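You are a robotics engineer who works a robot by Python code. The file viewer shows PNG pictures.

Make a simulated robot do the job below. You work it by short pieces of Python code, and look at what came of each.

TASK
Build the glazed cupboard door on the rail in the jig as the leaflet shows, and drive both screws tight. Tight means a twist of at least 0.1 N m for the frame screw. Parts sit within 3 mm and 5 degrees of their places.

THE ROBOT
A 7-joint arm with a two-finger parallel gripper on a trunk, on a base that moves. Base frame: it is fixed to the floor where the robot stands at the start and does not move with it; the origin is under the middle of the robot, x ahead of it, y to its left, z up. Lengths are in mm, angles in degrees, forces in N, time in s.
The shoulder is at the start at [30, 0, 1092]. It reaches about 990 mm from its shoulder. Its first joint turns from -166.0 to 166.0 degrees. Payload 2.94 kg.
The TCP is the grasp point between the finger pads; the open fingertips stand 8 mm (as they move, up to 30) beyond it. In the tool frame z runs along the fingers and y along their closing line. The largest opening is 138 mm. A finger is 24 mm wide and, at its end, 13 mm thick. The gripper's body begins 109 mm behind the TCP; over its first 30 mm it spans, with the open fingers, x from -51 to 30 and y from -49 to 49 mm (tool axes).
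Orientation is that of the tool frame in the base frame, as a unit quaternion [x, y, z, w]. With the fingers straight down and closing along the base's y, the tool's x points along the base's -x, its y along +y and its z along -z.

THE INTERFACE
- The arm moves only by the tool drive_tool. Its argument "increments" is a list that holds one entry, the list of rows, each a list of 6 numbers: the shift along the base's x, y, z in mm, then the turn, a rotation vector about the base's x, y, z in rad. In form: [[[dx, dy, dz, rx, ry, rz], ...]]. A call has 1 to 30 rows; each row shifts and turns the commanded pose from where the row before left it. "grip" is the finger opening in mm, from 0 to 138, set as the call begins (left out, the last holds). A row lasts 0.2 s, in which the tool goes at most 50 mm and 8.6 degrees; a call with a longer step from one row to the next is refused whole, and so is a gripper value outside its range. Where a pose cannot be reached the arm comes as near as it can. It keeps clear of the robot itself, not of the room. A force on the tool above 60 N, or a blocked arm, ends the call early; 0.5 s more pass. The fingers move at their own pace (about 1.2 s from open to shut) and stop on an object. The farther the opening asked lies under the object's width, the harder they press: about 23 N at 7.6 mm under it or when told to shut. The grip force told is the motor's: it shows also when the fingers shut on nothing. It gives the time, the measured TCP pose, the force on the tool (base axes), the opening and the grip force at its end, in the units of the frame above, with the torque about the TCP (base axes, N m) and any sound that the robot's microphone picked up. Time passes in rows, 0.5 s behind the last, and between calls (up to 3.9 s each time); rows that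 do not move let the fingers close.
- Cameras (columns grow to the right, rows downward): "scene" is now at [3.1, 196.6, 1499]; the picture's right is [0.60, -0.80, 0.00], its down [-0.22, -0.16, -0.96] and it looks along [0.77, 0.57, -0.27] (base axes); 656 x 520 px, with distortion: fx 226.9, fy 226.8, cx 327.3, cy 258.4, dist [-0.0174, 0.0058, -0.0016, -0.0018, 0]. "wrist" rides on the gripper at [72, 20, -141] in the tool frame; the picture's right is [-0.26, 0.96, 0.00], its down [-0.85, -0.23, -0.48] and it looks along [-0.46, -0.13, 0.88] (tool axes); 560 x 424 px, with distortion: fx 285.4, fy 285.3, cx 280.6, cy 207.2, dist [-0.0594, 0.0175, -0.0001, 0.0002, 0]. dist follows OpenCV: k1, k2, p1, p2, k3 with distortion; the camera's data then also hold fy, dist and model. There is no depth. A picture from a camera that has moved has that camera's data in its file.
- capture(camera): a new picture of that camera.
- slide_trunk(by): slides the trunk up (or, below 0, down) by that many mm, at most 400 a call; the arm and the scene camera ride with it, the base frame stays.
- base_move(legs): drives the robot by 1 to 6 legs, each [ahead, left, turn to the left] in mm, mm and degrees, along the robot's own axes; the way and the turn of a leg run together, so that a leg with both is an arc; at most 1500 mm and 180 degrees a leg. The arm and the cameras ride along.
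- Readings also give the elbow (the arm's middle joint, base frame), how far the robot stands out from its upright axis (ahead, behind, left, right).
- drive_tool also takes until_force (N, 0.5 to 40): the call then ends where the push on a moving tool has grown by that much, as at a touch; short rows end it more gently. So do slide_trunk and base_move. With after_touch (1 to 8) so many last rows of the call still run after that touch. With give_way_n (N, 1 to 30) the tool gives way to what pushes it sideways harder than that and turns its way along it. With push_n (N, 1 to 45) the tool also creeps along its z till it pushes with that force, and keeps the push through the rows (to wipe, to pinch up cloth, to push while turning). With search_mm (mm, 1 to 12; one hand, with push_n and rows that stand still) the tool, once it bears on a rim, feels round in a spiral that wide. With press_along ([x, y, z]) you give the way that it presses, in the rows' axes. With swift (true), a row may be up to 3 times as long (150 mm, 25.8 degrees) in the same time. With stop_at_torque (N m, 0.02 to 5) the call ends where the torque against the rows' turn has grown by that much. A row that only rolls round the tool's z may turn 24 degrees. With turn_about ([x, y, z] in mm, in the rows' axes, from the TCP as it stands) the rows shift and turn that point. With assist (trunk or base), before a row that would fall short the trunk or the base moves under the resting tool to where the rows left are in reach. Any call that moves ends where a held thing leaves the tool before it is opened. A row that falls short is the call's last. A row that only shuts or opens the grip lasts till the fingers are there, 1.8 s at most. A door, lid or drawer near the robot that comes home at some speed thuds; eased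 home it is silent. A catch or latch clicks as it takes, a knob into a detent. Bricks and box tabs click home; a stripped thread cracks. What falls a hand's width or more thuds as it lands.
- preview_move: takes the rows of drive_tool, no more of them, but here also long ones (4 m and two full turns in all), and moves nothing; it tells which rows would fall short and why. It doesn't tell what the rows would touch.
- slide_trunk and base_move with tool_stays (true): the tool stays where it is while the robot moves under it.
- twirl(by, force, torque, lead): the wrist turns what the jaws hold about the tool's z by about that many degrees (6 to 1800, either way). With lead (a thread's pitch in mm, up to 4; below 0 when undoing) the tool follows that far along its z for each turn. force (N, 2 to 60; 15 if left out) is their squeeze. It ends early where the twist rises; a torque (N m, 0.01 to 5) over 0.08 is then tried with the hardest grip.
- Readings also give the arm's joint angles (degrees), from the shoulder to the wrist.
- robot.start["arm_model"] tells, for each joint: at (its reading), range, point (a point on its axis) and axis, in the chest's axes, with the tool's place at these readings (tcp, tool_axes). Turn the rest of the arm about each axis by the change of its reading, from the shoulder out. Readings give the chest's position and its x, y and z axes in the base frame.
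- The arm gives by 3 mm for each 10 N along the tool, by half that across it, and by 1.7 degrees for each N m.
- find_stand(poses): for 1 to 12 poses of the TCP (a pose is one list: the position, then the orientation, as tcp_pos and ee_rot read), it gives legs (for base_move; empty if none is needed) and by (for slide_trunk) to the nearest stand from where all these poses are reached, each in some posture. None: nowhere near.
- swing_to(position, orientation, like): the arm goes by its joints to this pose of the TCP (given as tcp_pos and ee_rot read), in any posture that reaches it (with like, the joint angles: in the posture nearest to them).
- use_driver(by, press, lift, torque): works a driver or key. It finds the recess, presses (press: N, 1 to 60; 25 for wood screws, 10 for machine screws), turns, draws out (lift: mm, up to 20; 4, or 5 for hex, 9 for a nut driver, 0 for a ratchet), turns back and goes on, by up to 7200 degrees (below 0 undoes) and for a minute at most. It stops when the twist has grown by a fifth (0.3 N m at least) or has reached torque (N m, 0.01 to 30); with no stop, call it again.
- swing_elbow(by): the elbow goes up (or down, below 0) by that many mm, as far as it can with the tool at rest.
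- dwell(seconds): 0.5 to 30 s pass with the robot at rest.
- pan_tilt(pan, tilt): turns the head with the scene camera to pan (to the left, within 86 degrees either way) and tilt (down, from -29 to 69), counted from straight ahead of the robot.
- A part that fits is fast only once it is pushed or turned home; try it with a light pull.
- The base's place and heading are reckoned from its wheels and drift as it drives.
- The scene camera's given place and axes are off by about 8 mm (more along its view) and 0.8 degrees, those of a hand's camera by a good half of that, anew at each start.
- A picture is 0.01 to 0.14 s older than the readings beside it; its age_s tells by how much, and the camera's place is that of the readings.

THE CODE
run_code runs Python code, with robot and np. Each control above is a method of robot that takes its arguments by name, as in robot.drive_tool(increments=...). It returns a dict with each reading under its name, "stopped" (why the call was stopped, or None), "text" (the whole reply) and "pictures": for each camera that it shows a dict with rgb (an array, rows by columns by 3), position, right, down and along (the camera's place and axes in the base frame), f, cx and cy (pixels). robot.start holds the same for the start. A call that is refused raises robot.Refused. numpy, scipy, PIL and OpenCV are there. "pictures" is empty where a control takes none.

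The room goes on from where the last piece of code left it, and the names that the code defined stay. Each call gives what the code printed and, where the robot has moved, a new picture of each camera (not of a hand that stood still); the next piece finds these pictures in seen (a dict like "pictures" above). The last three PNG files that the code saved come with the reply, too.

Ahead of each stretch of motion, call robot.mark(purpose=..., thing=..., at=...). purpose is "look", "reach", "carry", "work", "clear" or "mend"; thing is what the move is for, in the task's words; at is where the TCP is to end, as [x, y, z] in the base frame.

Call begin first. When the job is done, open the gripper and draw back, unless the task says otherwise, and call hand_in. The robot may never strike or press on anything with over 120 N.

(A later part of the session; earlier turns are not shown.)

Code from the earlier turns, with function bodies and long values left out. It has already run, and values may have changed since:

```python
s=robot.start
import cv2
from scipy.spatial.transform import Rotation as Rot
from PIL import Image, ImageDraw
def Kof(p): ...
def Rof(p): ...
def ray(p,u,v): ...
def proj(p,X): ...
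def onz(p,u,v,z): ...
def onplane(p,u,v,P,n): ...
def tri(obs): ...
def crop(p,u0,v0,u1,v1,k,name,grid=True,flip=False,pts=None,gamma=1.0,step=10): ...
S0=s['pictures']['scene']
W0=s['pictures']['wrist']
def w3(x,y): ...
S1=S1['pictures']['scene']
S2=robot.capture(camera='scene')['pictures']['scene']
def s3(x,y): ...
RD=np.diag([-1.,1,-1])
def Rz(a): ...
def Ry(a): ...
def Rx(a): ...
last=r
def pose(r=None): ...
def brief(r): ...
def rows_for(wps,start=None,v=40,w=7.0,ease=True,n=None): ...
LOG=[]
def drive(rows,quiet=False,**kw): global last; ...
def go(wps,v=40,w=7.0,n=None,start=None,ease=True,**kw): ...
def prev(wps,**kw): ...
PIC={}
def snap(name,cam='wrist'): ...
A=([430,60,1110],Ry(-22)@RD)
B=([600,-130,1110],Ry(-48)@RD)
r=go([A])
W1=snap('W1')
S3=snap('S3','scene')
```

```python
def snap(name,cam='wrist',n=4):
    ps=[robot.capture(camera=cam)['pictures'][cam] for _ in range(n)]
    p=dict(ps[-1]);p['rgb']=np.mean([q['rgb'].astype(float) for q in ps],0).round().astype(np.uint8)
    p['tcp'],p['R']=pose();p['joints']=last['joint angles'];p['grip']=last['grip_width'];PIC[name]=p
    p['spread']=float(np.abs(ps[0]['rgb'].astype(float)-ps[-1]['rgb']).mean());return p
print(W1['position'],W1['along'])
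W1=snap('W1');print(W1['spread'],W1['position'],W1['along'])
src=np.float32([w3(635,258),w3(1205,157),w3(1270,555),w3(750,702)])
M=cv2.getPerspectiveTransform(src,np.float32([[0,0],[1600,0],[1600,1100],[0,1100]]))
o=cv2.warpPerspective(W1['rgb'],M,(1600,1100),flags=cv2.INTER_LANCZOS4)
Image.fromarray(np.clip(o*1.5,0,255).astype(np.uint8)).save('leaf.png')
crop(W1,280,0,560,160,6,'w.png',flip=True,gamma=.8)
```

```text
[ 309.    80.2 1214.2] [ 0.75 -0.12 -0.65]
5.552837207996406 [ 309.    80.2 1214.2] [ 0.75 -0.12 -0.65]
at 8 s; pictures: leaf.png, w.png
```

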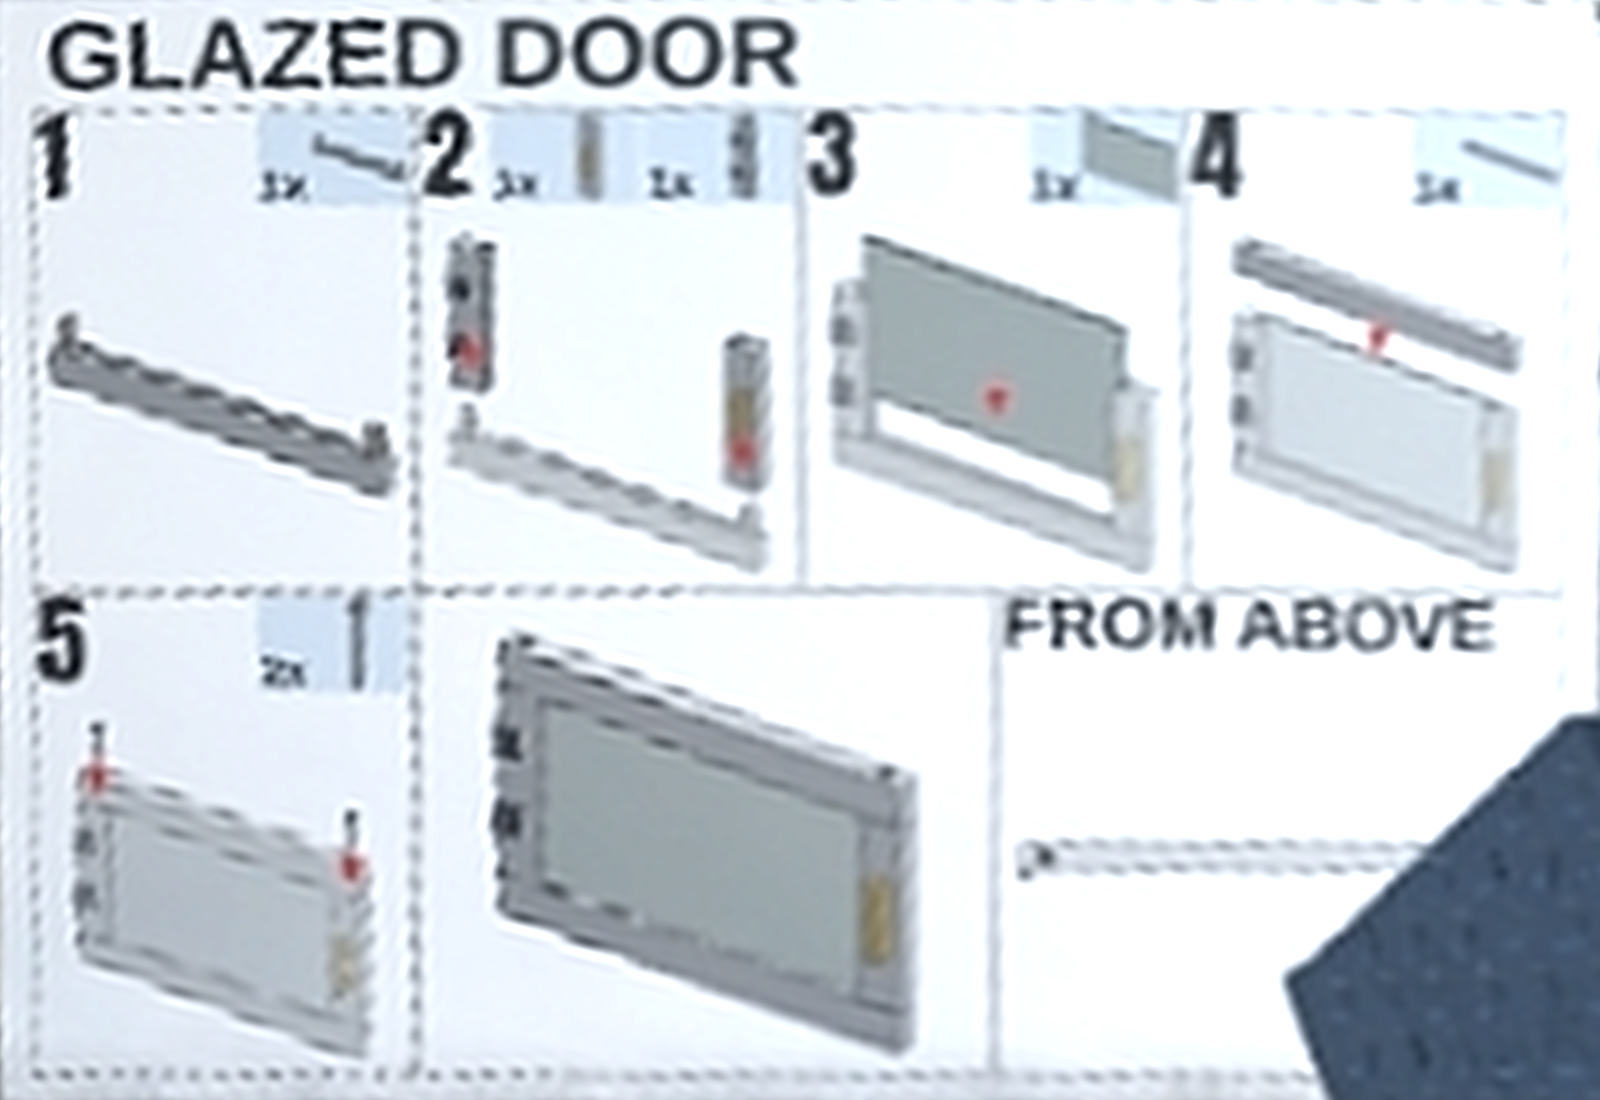

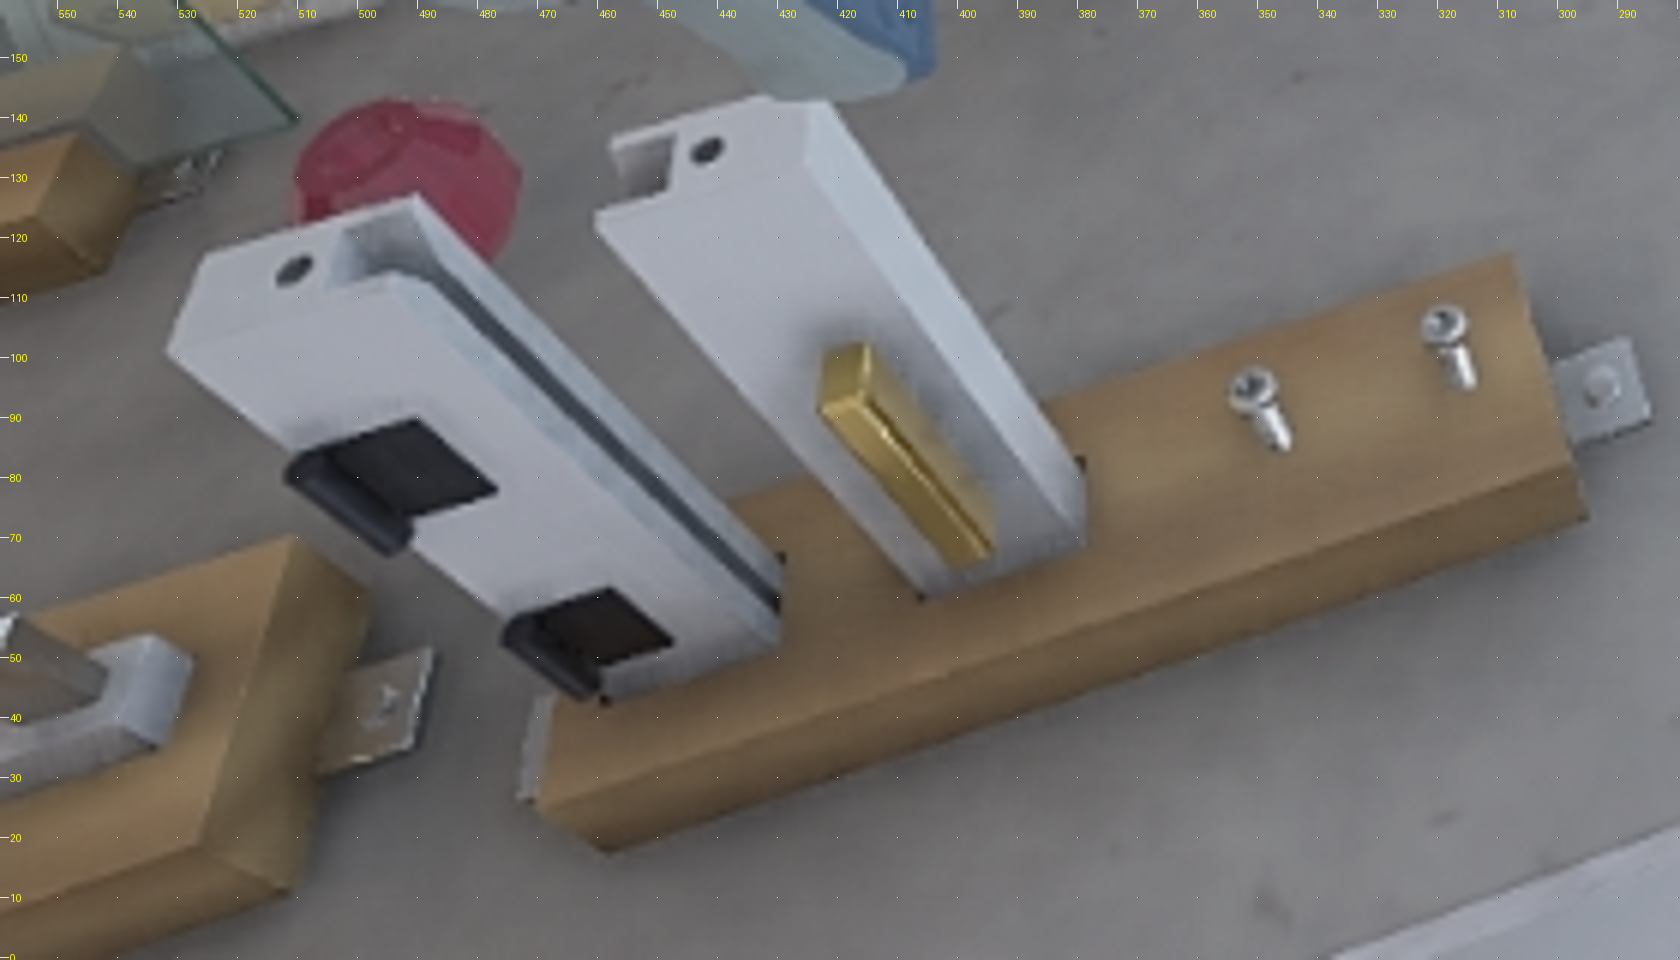

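```python
for p in (W0,W1):
    print(p['R'].T@(p['position']-p['tcp']));print(np.round(p['R'].T@Rof(p),4).tolist())
pts=np.array([[sx*12,sy*69,z] for sx in(-1,1) for sy in(-1,1) for z in (8,-24)])
uv=proj(W1,W1['tcp']+pts@W1['R'].T);print(np.c_[pts,uv])
crop(W1,390,130,540,300,7,'a.png',pts=uv,gamma=.7)
crop(W0,50,195,190,370,7,'b.png',pts=uv,gamma=.7)
crop(W0,390,130,540,300,7,'c.png',pts=uv,gamma=.7)
print('white leg foot',onz(W0,*w3(420,1060),0),'wood leg foot',onz(W0,*w3(500,975),0))
```

```text
[  73.26   19.72 -141.09]
[[-0.2632, -0.8494, -0.4576], [0.9647, -0.2304, -0.1274], [0.0027, -0.4749, 0.88]]
[  72.54   20.8  -141.44]
[[-0.2626, -0.8482, -0.4599], [0.9649, -0.2312, -0.1247], [-0.0004, -0.4765, 0.8792]]
[[-12.   -69.     8.   179.98 240.35]
 [-12.   -69.   -24.   162.15 274.23]
 [-12.    69.     8.   398.72 188.89]
 [-12.    69.   -24.   422.59 216.71]
 [ 12.   -69.     8.   163.21 208.69]
 [ 12.   -69.   -24.   140.68 239.11]
 [ 12.    69.     8.   395.44 150.12]
 [ 12.    69.   -24.   420.88 171.77]]
white leg foot [347.51 871.04   0.  ] wood leg foot [425.35 756.53   0.  ]
at 8 s; pictures: a.png, b.png, c.png
```

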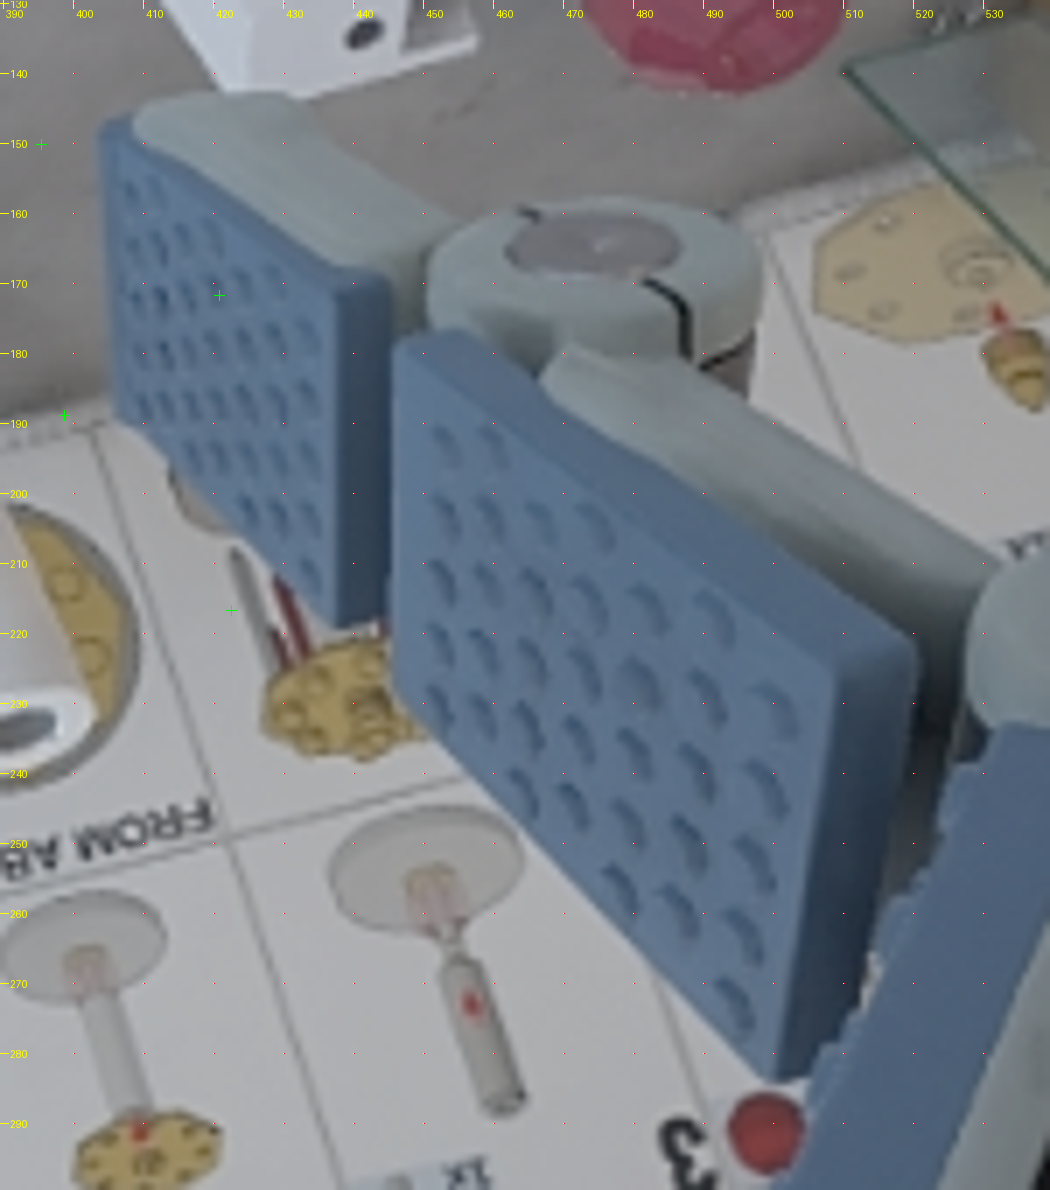

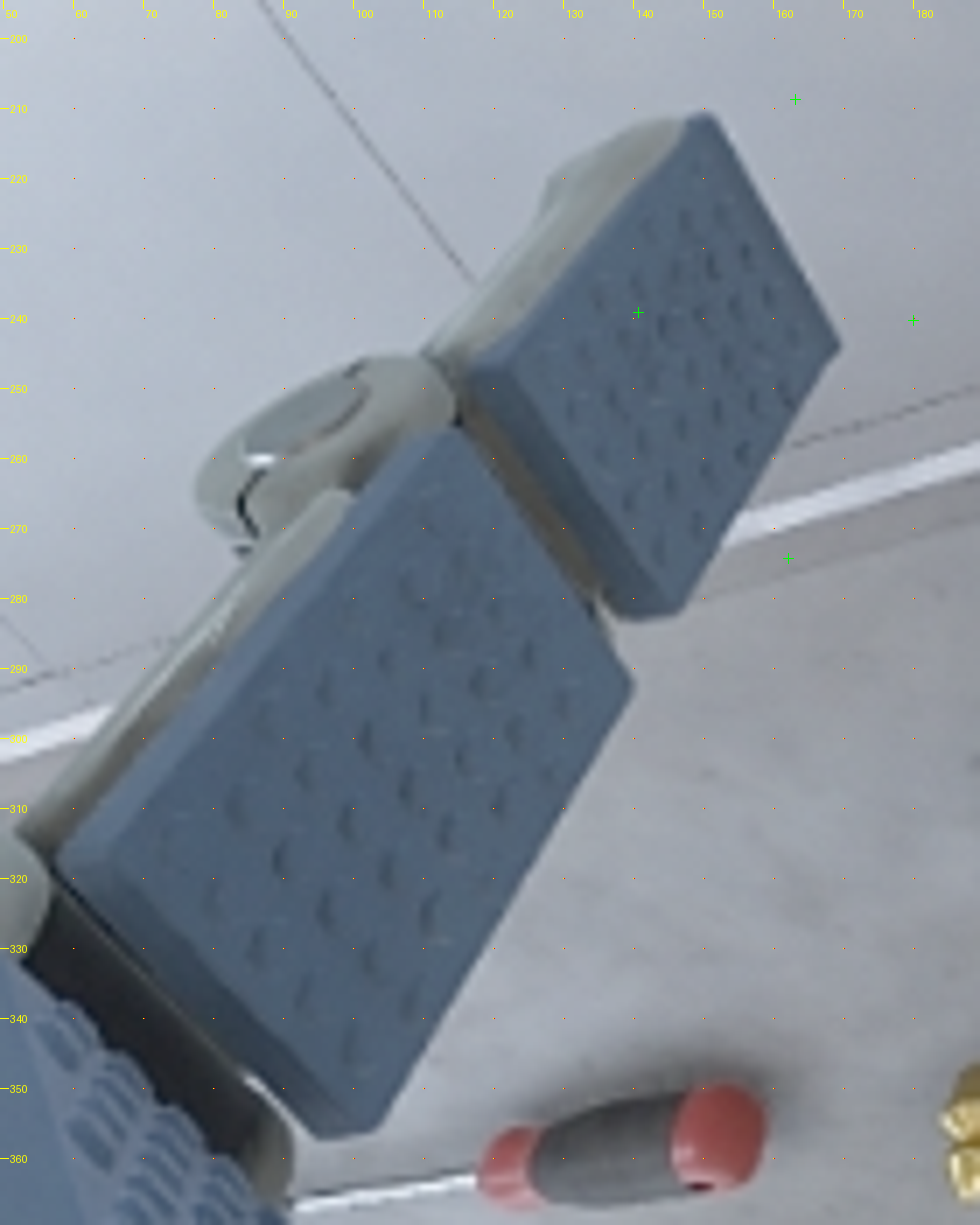

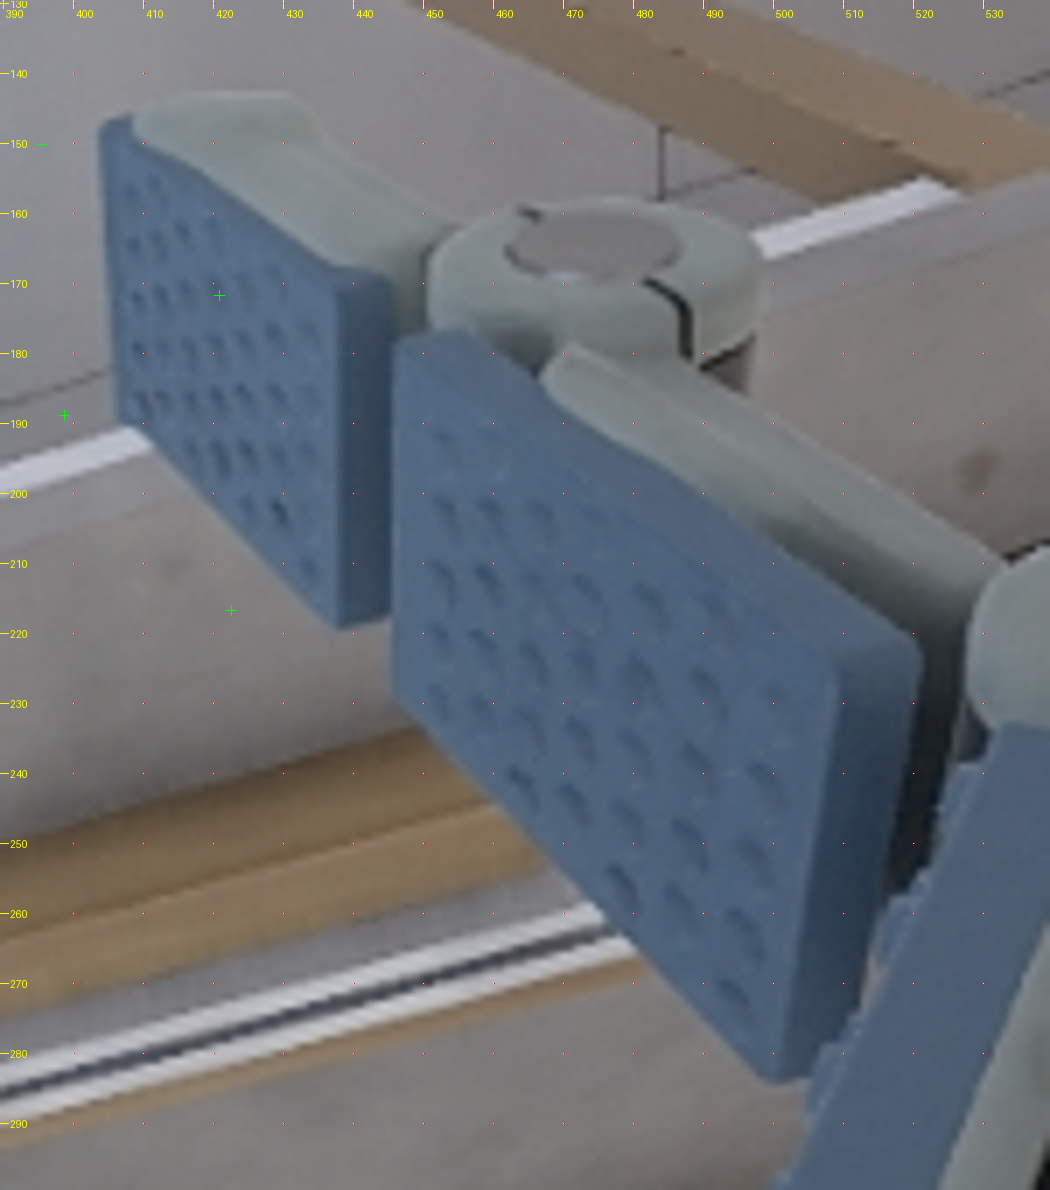

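```python
crop(W0,180,255,400,400,7,'a.png',flip=True,gamma=.8)
crop(W1,0,90,290,215,6,'b.png',flip=True,gamma=.8)
q=lambda R: Rot.from_matrix(R).as_quat().round(4).tolist()
poses=[[524,295,985]+q(RD),[492,735,1060]+q(RD),[700,590,1020]+q(Rz(90)@RD),[495,580,1180]+q(Rz(90)@RD),[480,-280,860]+q(Rz(90)@RD),[492,735,1230]+q(RD)]
print(robot.find_stand(poses=poses))
```

```text
{'stopped': None, 'text': 'legs: [[225.0, 300.0, 0.0]]\nby: 100.0', 'legs': [[225.0, 300.0, 0.0]], 'by': 100.0, 'pictures': {}}
at 8 s; pictures: scene, wrist, a.png, b.png
```

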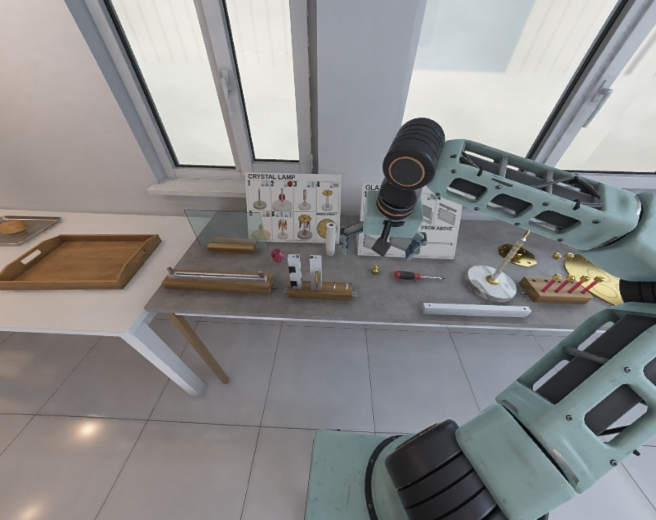

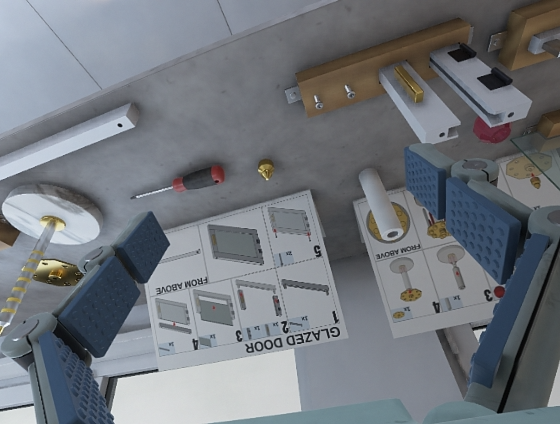

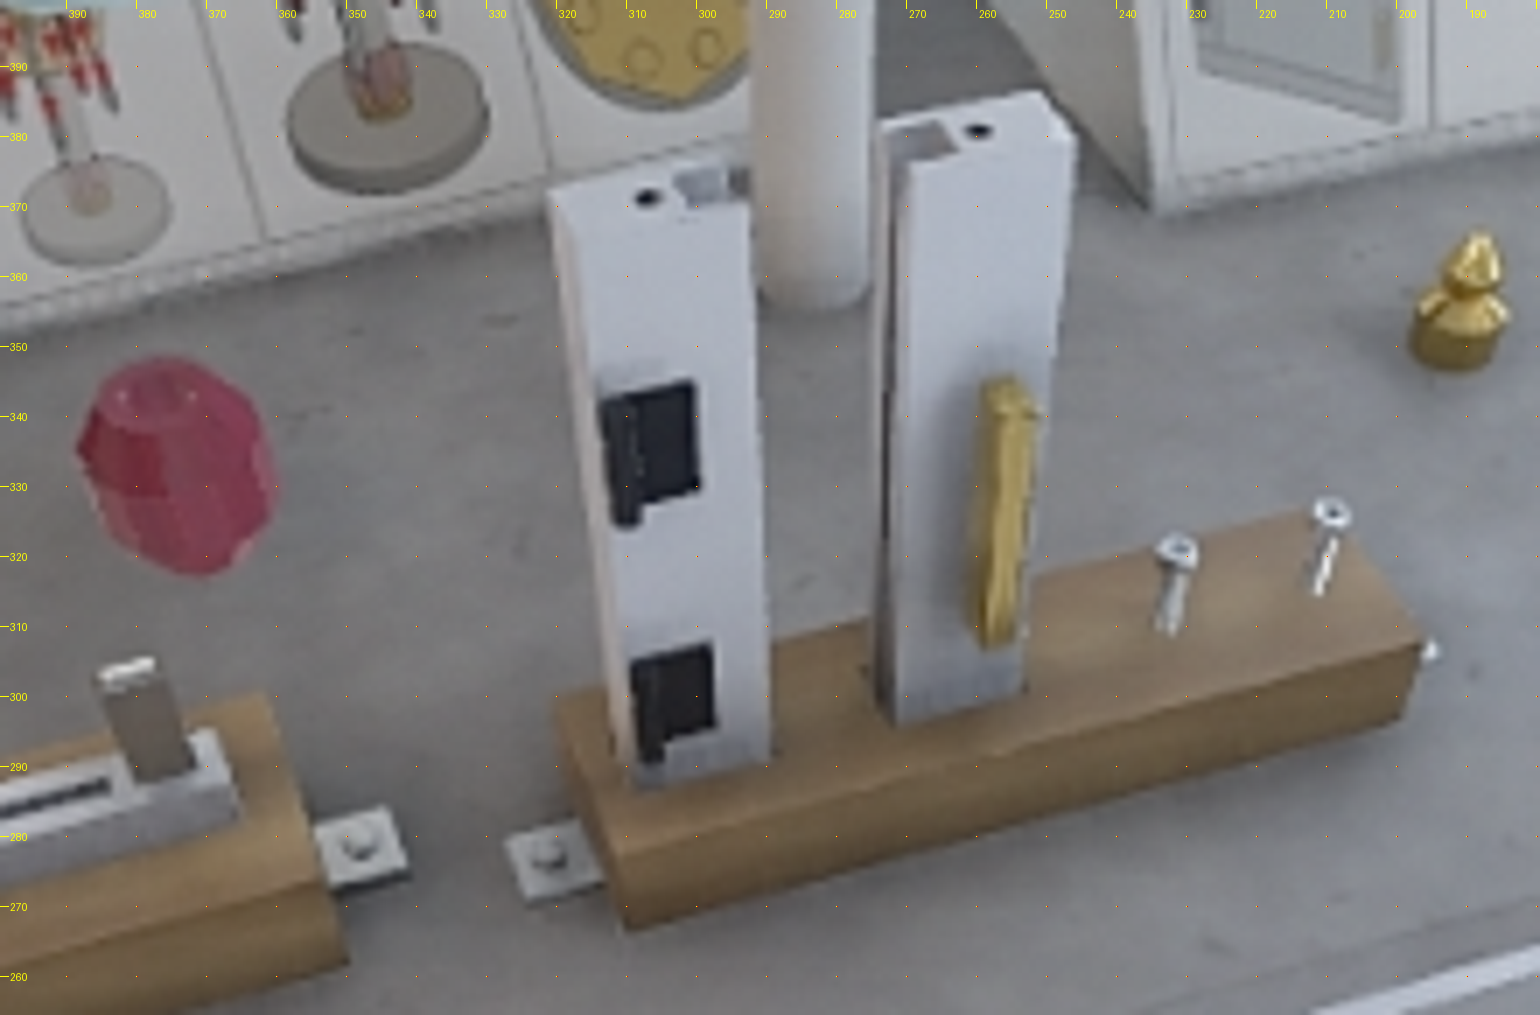

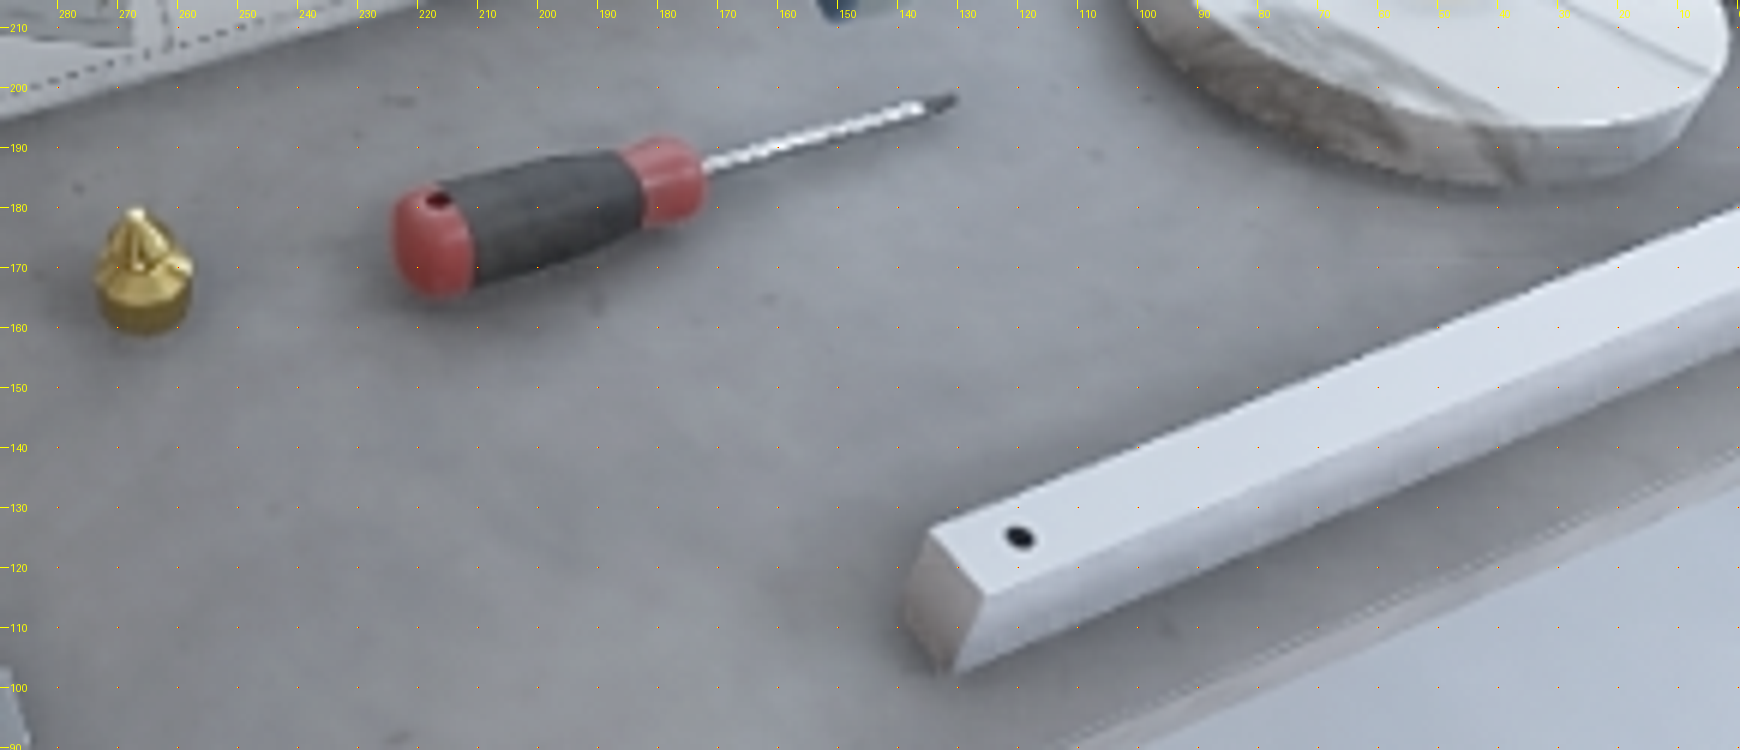

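```python
OBS={}
def cv(box,k,x,y,flip=True):
    u0,v0,u1,v1=box
    return (u1-x/k-.5,v1-y/k-.5) if flip else (u0+x/k-.5,v0+y/k-.5)
def add(pic,box,k,d,flip=True):
    for n,(x,y) in d.items(): OBS.setdefault(n,{})[pic]=cv(box,k,x,y,flip)
PIC['W0']=W0
add('W0',(180,255,400,400),7,dict(hiHole=(647,197),haHole=(977,130),sc1=(1177,548),sc2=(1332,512),rTFL=(620,853),rBFL=(627,932),rTFR=(1424,640),rBFR=(1402,718),rTBL=(553,703),jBFR=(350,962),jTFR=(325,880),jTBR=(264,692),jTab=(359,845),fin=(1480,237),p1TR=(693,381),p1BR=(701,490),p2TR=(712,643),p2BR=(717,725),hiFL=(574,232),hiBL=(548,190),haFR=(1076,133),haBR=(1040,91),railBR=(210,729),railFR=(231,779),rTab=(548,852),tenR=(127,672)))
add('W1',(280,0,560,160),6,dict(hiHole=(294,270),haHole=(706,150),sc1=(1253,383),sc2=(1444,321),rTFL=(535,808),rBFL=(606,853),rTFR=(1572,463),rBFR=(1588,517),rTBR=(1513,253),jBFR=(288,893),jTFR=(196,845),jTBR=(293,536),jTab=(385,700),p1TR=(418,419),p1BR=(498,490),p2TR=(610,588),p2BR=(676,643),hiFL=(166,351),hiBL=(207,258),hiBR=(416,195),haFL=(595,222),haFR=(803,168),railBR=(152,635),railFR=(118,715)))
add('W1',(0,90,290,215),6,dict(fin=(136,212)))
for n,o in OBS.items():
    if len(o)>1: print(n,*tri([(PIC[k],*uv) for k,uv in o.items()]))
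```

```text
hiHole [519.79 293.97 984.53] [0.53, 0.53]
haHole [523.9  224.53 984.54] [0.42, 0.42]
sc1 [527.98 159.65 862.71] [0.7, 0.7]
sc2 [530.11 114.99 863.01] [0.38, 0.38]
rTFL [486.18 320.3  841.95] [0.28, 0.28]
rBFL [486.52 320.95 811.95] [0.46, 0.46]
rTFR [501.55  94.47 838.8 ] [0.95, 0.95]
rBFR [500.75  94.27 811.75] [0.55, 0.55]
jBFR [496.21 391.49 813.46] [0.45, 0.45]
jTFR [496.78 391.38 844.08] [0.19, 0.19]
jTBR [565.3  395.93 843.65] [0.44, 0.44]
jTab [534.78 382.33 813.69] [0.41, 0.41]
fin [654.42   5.46 847.  ] [0.02, 0.02]
p1TR [509.16 289.41 950.2 ] [0.5, 0.5]
p1BR [508.52 289.3  923.82] [0.43, 0.43]
p2TR [507.63 289.2  881.71] [0.26, 0.26]
p2BR [507.46 288.9  855.02] [0.87, 0.87]
hiFL [508.95 310.48 985.89] [1.36, 1.36]
hiBL [527.85 311.88 984.25] [0.73, 0.73]
haFR [514.61 206.42 985.45] [1.2, 1.2]
railBR [540.3  409.55 857.48] [0.83, 0.83]
railFR [521.42 407.16 859.17] [0.09, 0.09]
at 8 s; pictures: none, as the robot has not moved
```

```python
S3=snap('S3','scene')
def s5(x,y): return cv((130,180,430,340),5,x,y,False)
from scipy.optimize import least_squares
sob=dict(hiHole=(818,382),haHole=(927,387),sc1=(1023,522),sc2=(1088,523),rBFL=(791,585),rBFR=(1110,601),jBFR=(702,566),jTBR=(716,468),fin=(1230,428),railFR=(683,492))
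X={n:tri([(PIC[k],*uv) for k,uv in OBS[n].items()])[0] for n in sob}
def adj(p,x):
    p=dict(p);R=Rot.from_rotvec(x[3:]).as_matrix()@Rof(p);p['position']=p['position']+x[:3];p['right'],p['down'],p['along']=R.T;return p
f=lambda x:np.r_[np.concatenate([proj(adj(S3,x),X[n])[0]-s5(*sob[n]) for n in sob])/.4,x[:3]/8,x[3:]/.014]
sol=least_squares(f,np.zeros(6));print(sol.x,np.abs(sol.fun).max());S3c=adj(S3,sol.x)
for n,a,z in [('tenL top',(198,438),884),('tenR top',(653,458),884),('jig BFL',(178,542),812),('grack BFL',(398,360),812),('grack BFR',(627,366),812),('table corner',(72,637),812),('edge',(760,675),812),('edge',(1490,705),812),('red',(738,380),835),('tube',(1002,368),812)]:
    print(n,onz(S3c,*s5(*a),z))
for n,a in [('glass TL',(271,150)),('glass TR',(652,163)),('glass BR',(686,340)),('glass BL',(355,335))]:
    print(n,onplane(S3c,*s5(*a),[765,600,0],[1,.06,0]))
print('top rail',onz(S3c,428,306,842),onz(S3c,526,309,842))
b=lambda x,y:cv((0,90,290,215),6,x,y)
print('rail W1',onz(W1,*b(1020,538),842),onz(W1,*b(955,673),812),onz(W1,*b(986,595),842))
print('driver',onz(W1,*b(395,245),827),onz(W1,*b(708,165),827),onz(W1,*b(958,100),827))
```

```text
[-11.61  -8.32  15.67  -0.02   0.01   0.02] 1.9591226738416334
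tenL top [509.75 756.41 884.  ]
tenR top [532.59 426.09 884.  ]
jig BFL [469.27 780.82 812.  ]
grack BFL [684.54 720.18 812.  ]
grack BFR [702.87 520.35 812.  ]
table corner [381.66 799.7  812.  ]
edge [411.25 325.27 812.  ]
edge [ 446.12 -162.6   812.  ]
red [673.21 410.01 835.  ]
tube [742.59 196.04 812.  ]
glass TL [752.51 808.21 973.49]
glass TR [771.62 489.74 975.99]
glass BR [771.41 493.25 787.45]
glass BL [752.34 810.99 774.49]
top rail [ 483.35 -162.46  842.  ] [ 509.43 -494.1   842.  ]
rail W1 [ 483.39 -166.34  842.  ] [ 470.03 -147.81  812.  ] [ 472.8 -149.4  842. ]
driver [633.95 -68.45 827.  ] [ 632.85 -171.6   827.  ] [ 632.07 -259.32  827.  ]
at 8 s; pictures: none, as the robot has not moved
```

```python
AM=s['arm_model']
def fk(qd):
    R=np.eye(3);t=np.zeros(3);pts=[]
    for i in range(7):
        a=np.array(AM['axis'][i]);a=a/np.linalg.norm(a);p=np.array(AM['point'][i])
        pts.append(R@p+t)
        Ri=Rot.from_rotvec(a*np.radians(qd[i]-AM['at'][i])).as_matrix()
        t=R@(p-Ri@p)+t;R=R@Ri
    return R@np.array(AM['tcp'])+t,R@np.array(AM['tool_axes']).T,np.array(pts)
print(fk(last['joint angles'])[0]+last['chest position'],last['tcp_pos'])
for e in (2,10,20,30,40,50,60):
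    P=fk([0,0,0,e,0,0,0])[2];print(e,np.linalg.norm(P[5]-P[1]))
lo,hi=np.array(AM['range']).T
def ik(p,R,chest,q0,head=0):
    H=Rz(head);p=H.T@(np.array(p,float)-chest);R=H.T@R;q0=np.clip(np.array(q0,float),lo+.1,hi-.1)
    def f(q):
        a,b,_=fk(q);return np.r_[a-p,Rot.from_matrix(b@R.T).as_rotvec()*300,(q-q0)*.003]
    so=least_squares(f,q0,bounds=(lo,hi));return so.x,np.linalg.norm(so.fun[:6]),H@fk(so.x)[2][3]+chest
q0=last['joint angles']
for n,p,R,cz in [('stile',[520,294,975],RD,1093),('tenL',[510,756,1040],RD,1093),('stile2',[524,224,975],RD,1093),('tenR',[532,426,1040],RD,1093),('glass',[715,620,1020],Rz(90)@RD,1230),('glass up',[521,591,1150],Rz(90)@RD,1230),('rail',[496,-330,845],Rz(90)@RD,1120),('scrL',[510,756,1220],RD,1230)]:
    qq,e,el=ik(p,R,np.array([110,255,cz]),q0);print(n,qq.round(),round(e,1),el.round());q0=qq
print(last['text'])
```

```text
[ 429.47   61.15 1109.53] [428.9, 59.6, 1109.8]
2 711.1222889913948
10 713.2999272765207
20 711.1363900537191
30 703.561731681962
40 690.6336345484239
50 672.4505520341405
60 649.1509650688361
stile [ 57.  72. 106. 120. -67.  94.  67.] 0.0 [ 353.  -13. 1210.]
tenL [-24.  69.  92.  56. -74. 103.  82.] 0.0 [ 432.  425. 1222.]
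stile2 [ 61.  89. 115. 120. -76. 112.  62.] 0.0 [ 342.  -44. 1111.]
tenR [ 31.  76. 114. 106. -69. 108.  82.] 0.0 [ 454.  105. 1191.]
glass [-11.  86.  94.  44. -90.  96. -35.] 0.0 [ 486.  355. 1258.]
glass up [  6.  75. 105.  92. -74. 104.  -0.] 0.0 [ 488.  254. 1329.]
rail [  80.   90.   90.   43.  -90.   90. -127.] 0.0 [ 236.  -94. 1119.]
scrL [-28.  62.  84.  48. -65. 104.  78.] 0.0 [ 408.  434. 1393.]
time: 8.1
tcp_pos: [428.9, 59.6, 1109.8]
ee_rot: [-0.001, 0.982, 0.0, 0.189]
wrist_force: [-0.1, 0.8, 0.3]
torque: [0.0, -0.04, -0.02]
grip_width: 138.0
grasp_force: 0.1
joint angles: [61.5, 62.0, 124.1, 121.6, -68.8, 93.1, 70.3]
elbow: [199.6, -257.4, 1278.1]
joints allow a turn about the tool's z of: [140.0, -240.0]
trunk travel left (down, up): [-313.0, 141.0]
robot x, y, heading: [0.7, 1.5, -0.2]
stands out: [443.0, 283.0, 283.0, 321.0]
chest position: [0.8, 1.3, 1092.0]
chest axes: [[1.0, 0.0, 0.0], [0.0, 1.0, -0.0001], [0.0, 0.0001, 1.0]]
head pan, tilt: [5.1, 42.1]
at 8 s; pictures: none, as the robot has not moved
```

```python
robot.mark(purpose="reach",thing="hinge stile",at=[520,294,985])
last=robot.base_move(legs=[[108,254,0]]);print(last['text'])
W2=snap('W2');S4=snap('S4','scene')
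crop(W2,0,0,560,424,3,'w.png',grid=False,flip=True,gamma=.8)
```

```text
time: 10.8
tcp_pos: [541.1, 312.2, 1109.3]
ee_rot: [0.0, 0.982, -0.001, 0.19]
wrist_force: [0.1, 1.1, 0.1]
torque: [-0.04, -0.02, 0.0]
grip_width: 138.0
grasp_force: 0.0
joint angles: [61.5, 61.9, 124.0, 121.6, -68.9, 93.1, 70.4]
elbow: [314.1, -4.3, 1276.0]
trunk travel left (down, up): [-313.0, 140.0]
robot x, y, heading: [110.1, 257.5, 0.0]
stands out: [444.0, 283.0, 283.0, 320.0]
chest position: [111.0, 254.4, 1092.7]
chest axes: [[1.0, -0.0018, -0.0004], [0.0018, 1.0, -0.0006], [0.0004, 0.0006, 1.0]]
head pan, tilt: [5.1, 42.1]
at 11 s; pictures: scene, wrist, w.png
```

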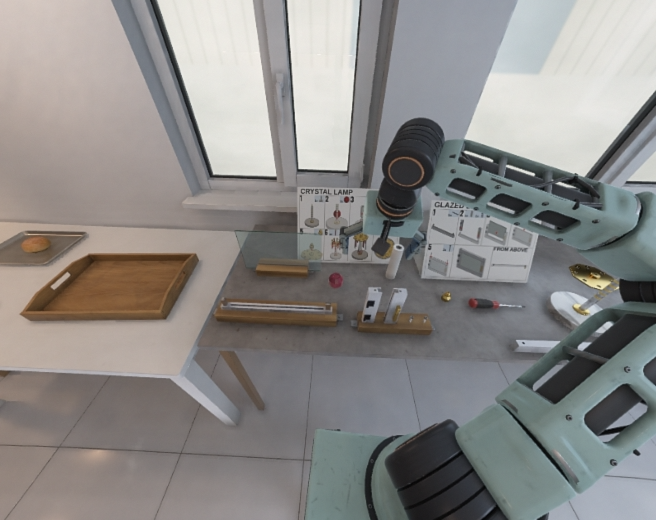

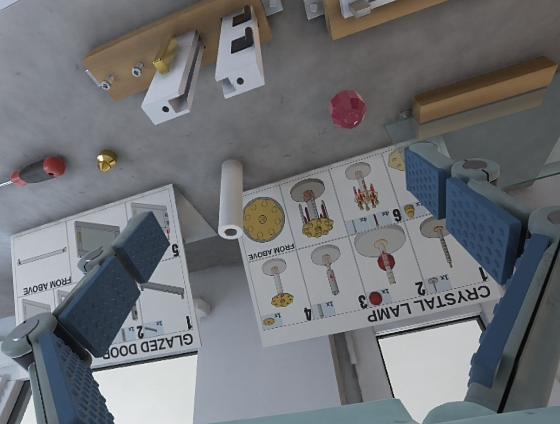

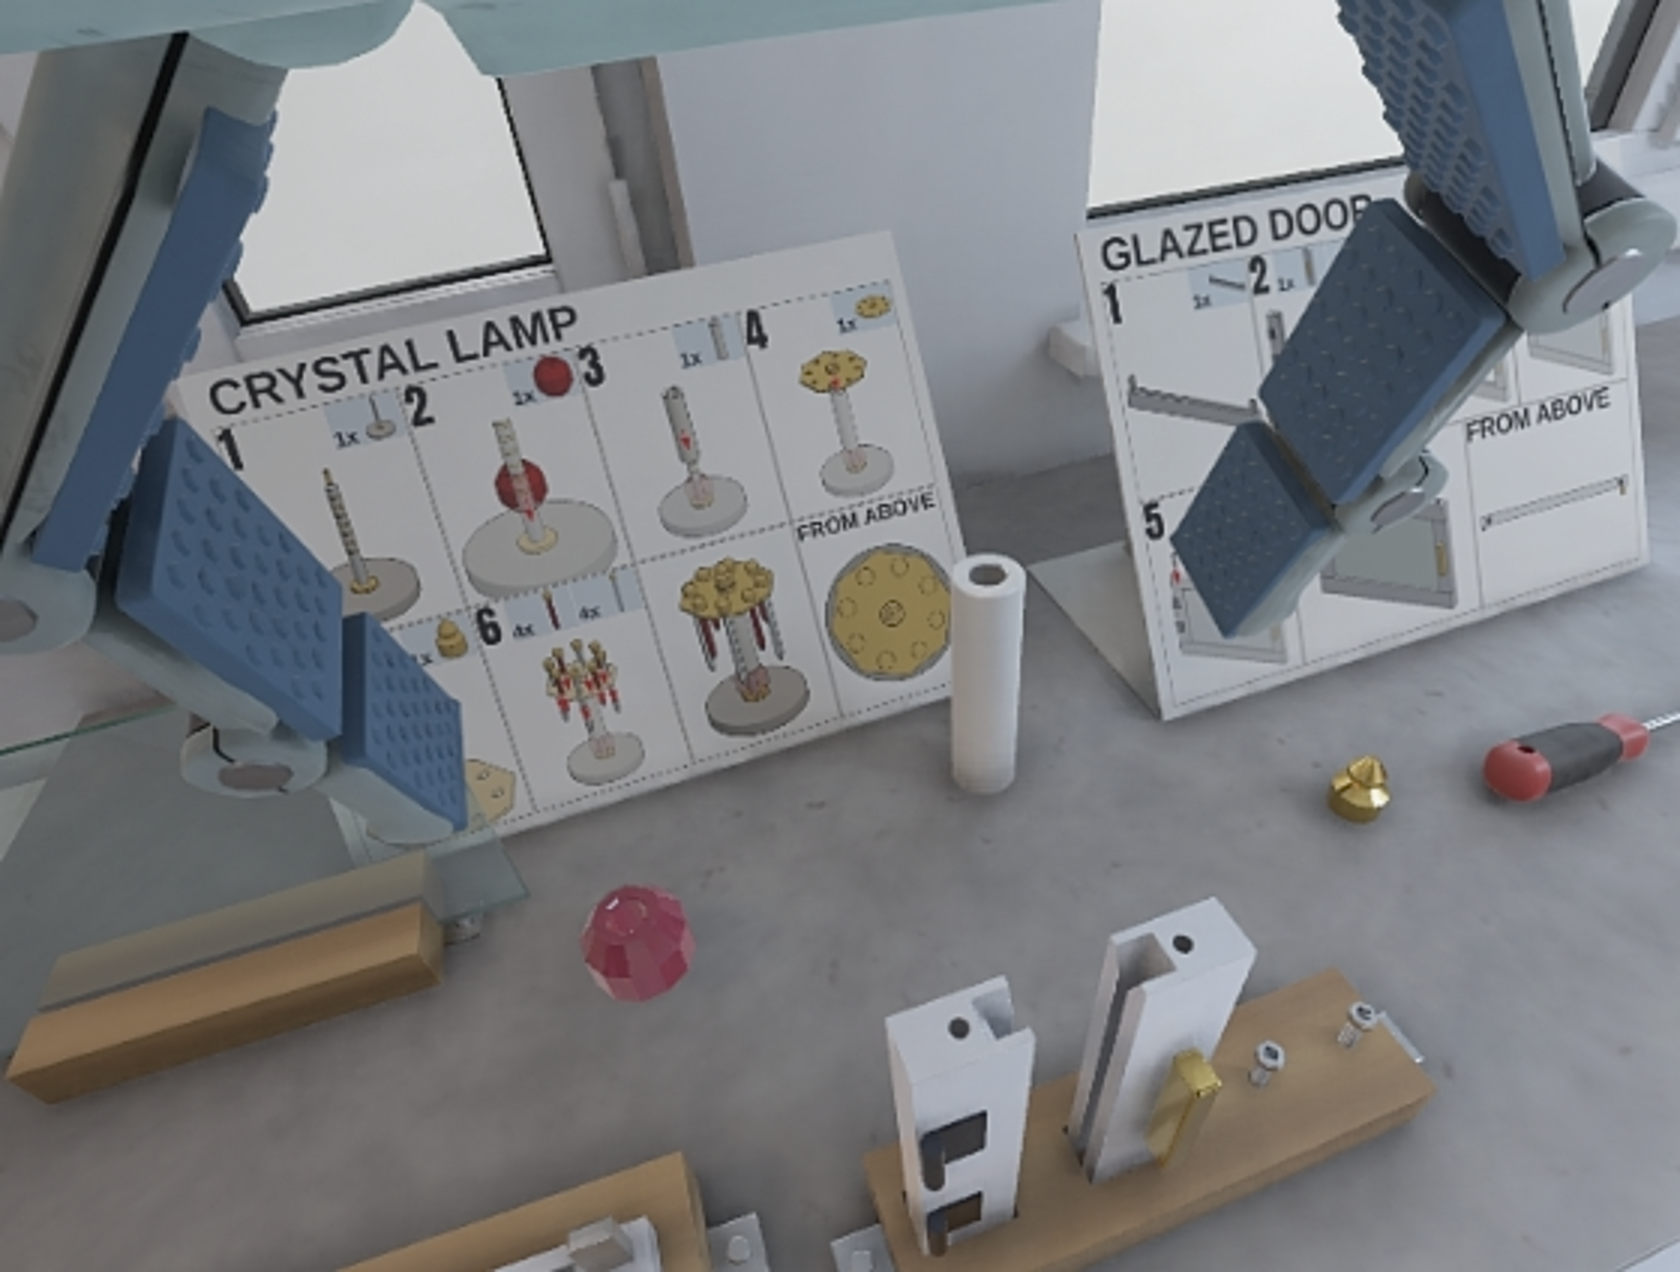

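```python
YAW=3.7
r=go([([520,294,1035],Rz(YAW)@RD)],grip=64,v=25,w=5)
W3=snap('W3')
crop(W2,60,0,360,180,6,'a.png',flip=True,gamma=.8)
crop(W3,0,0,560,424,3,'w.png',grid=False,flip=True,gamma=.8)
```

```text
{'time': 12.3, 'tcp_pos': [519.4, 293.7, 1035.3], 'ee_rot': [-0.032, 0.999, -0.002, -0.001], 'wrist_force': [0.2, 1.2, 0.3], 'torque': [-0.01, 0.02, 0.03], 'grip_width': 63.7, 'grasp_force': 0.1, 'joint angles': [57.3, 66.3, 110.7, 115.3, -59.6, 97.1, 60.4], 'stopped': None}
  > joints allow a turn about the tool's z of: [160.0, -240.0]
at 12 s; pictures: scene, wrist, a.png, w.png
```

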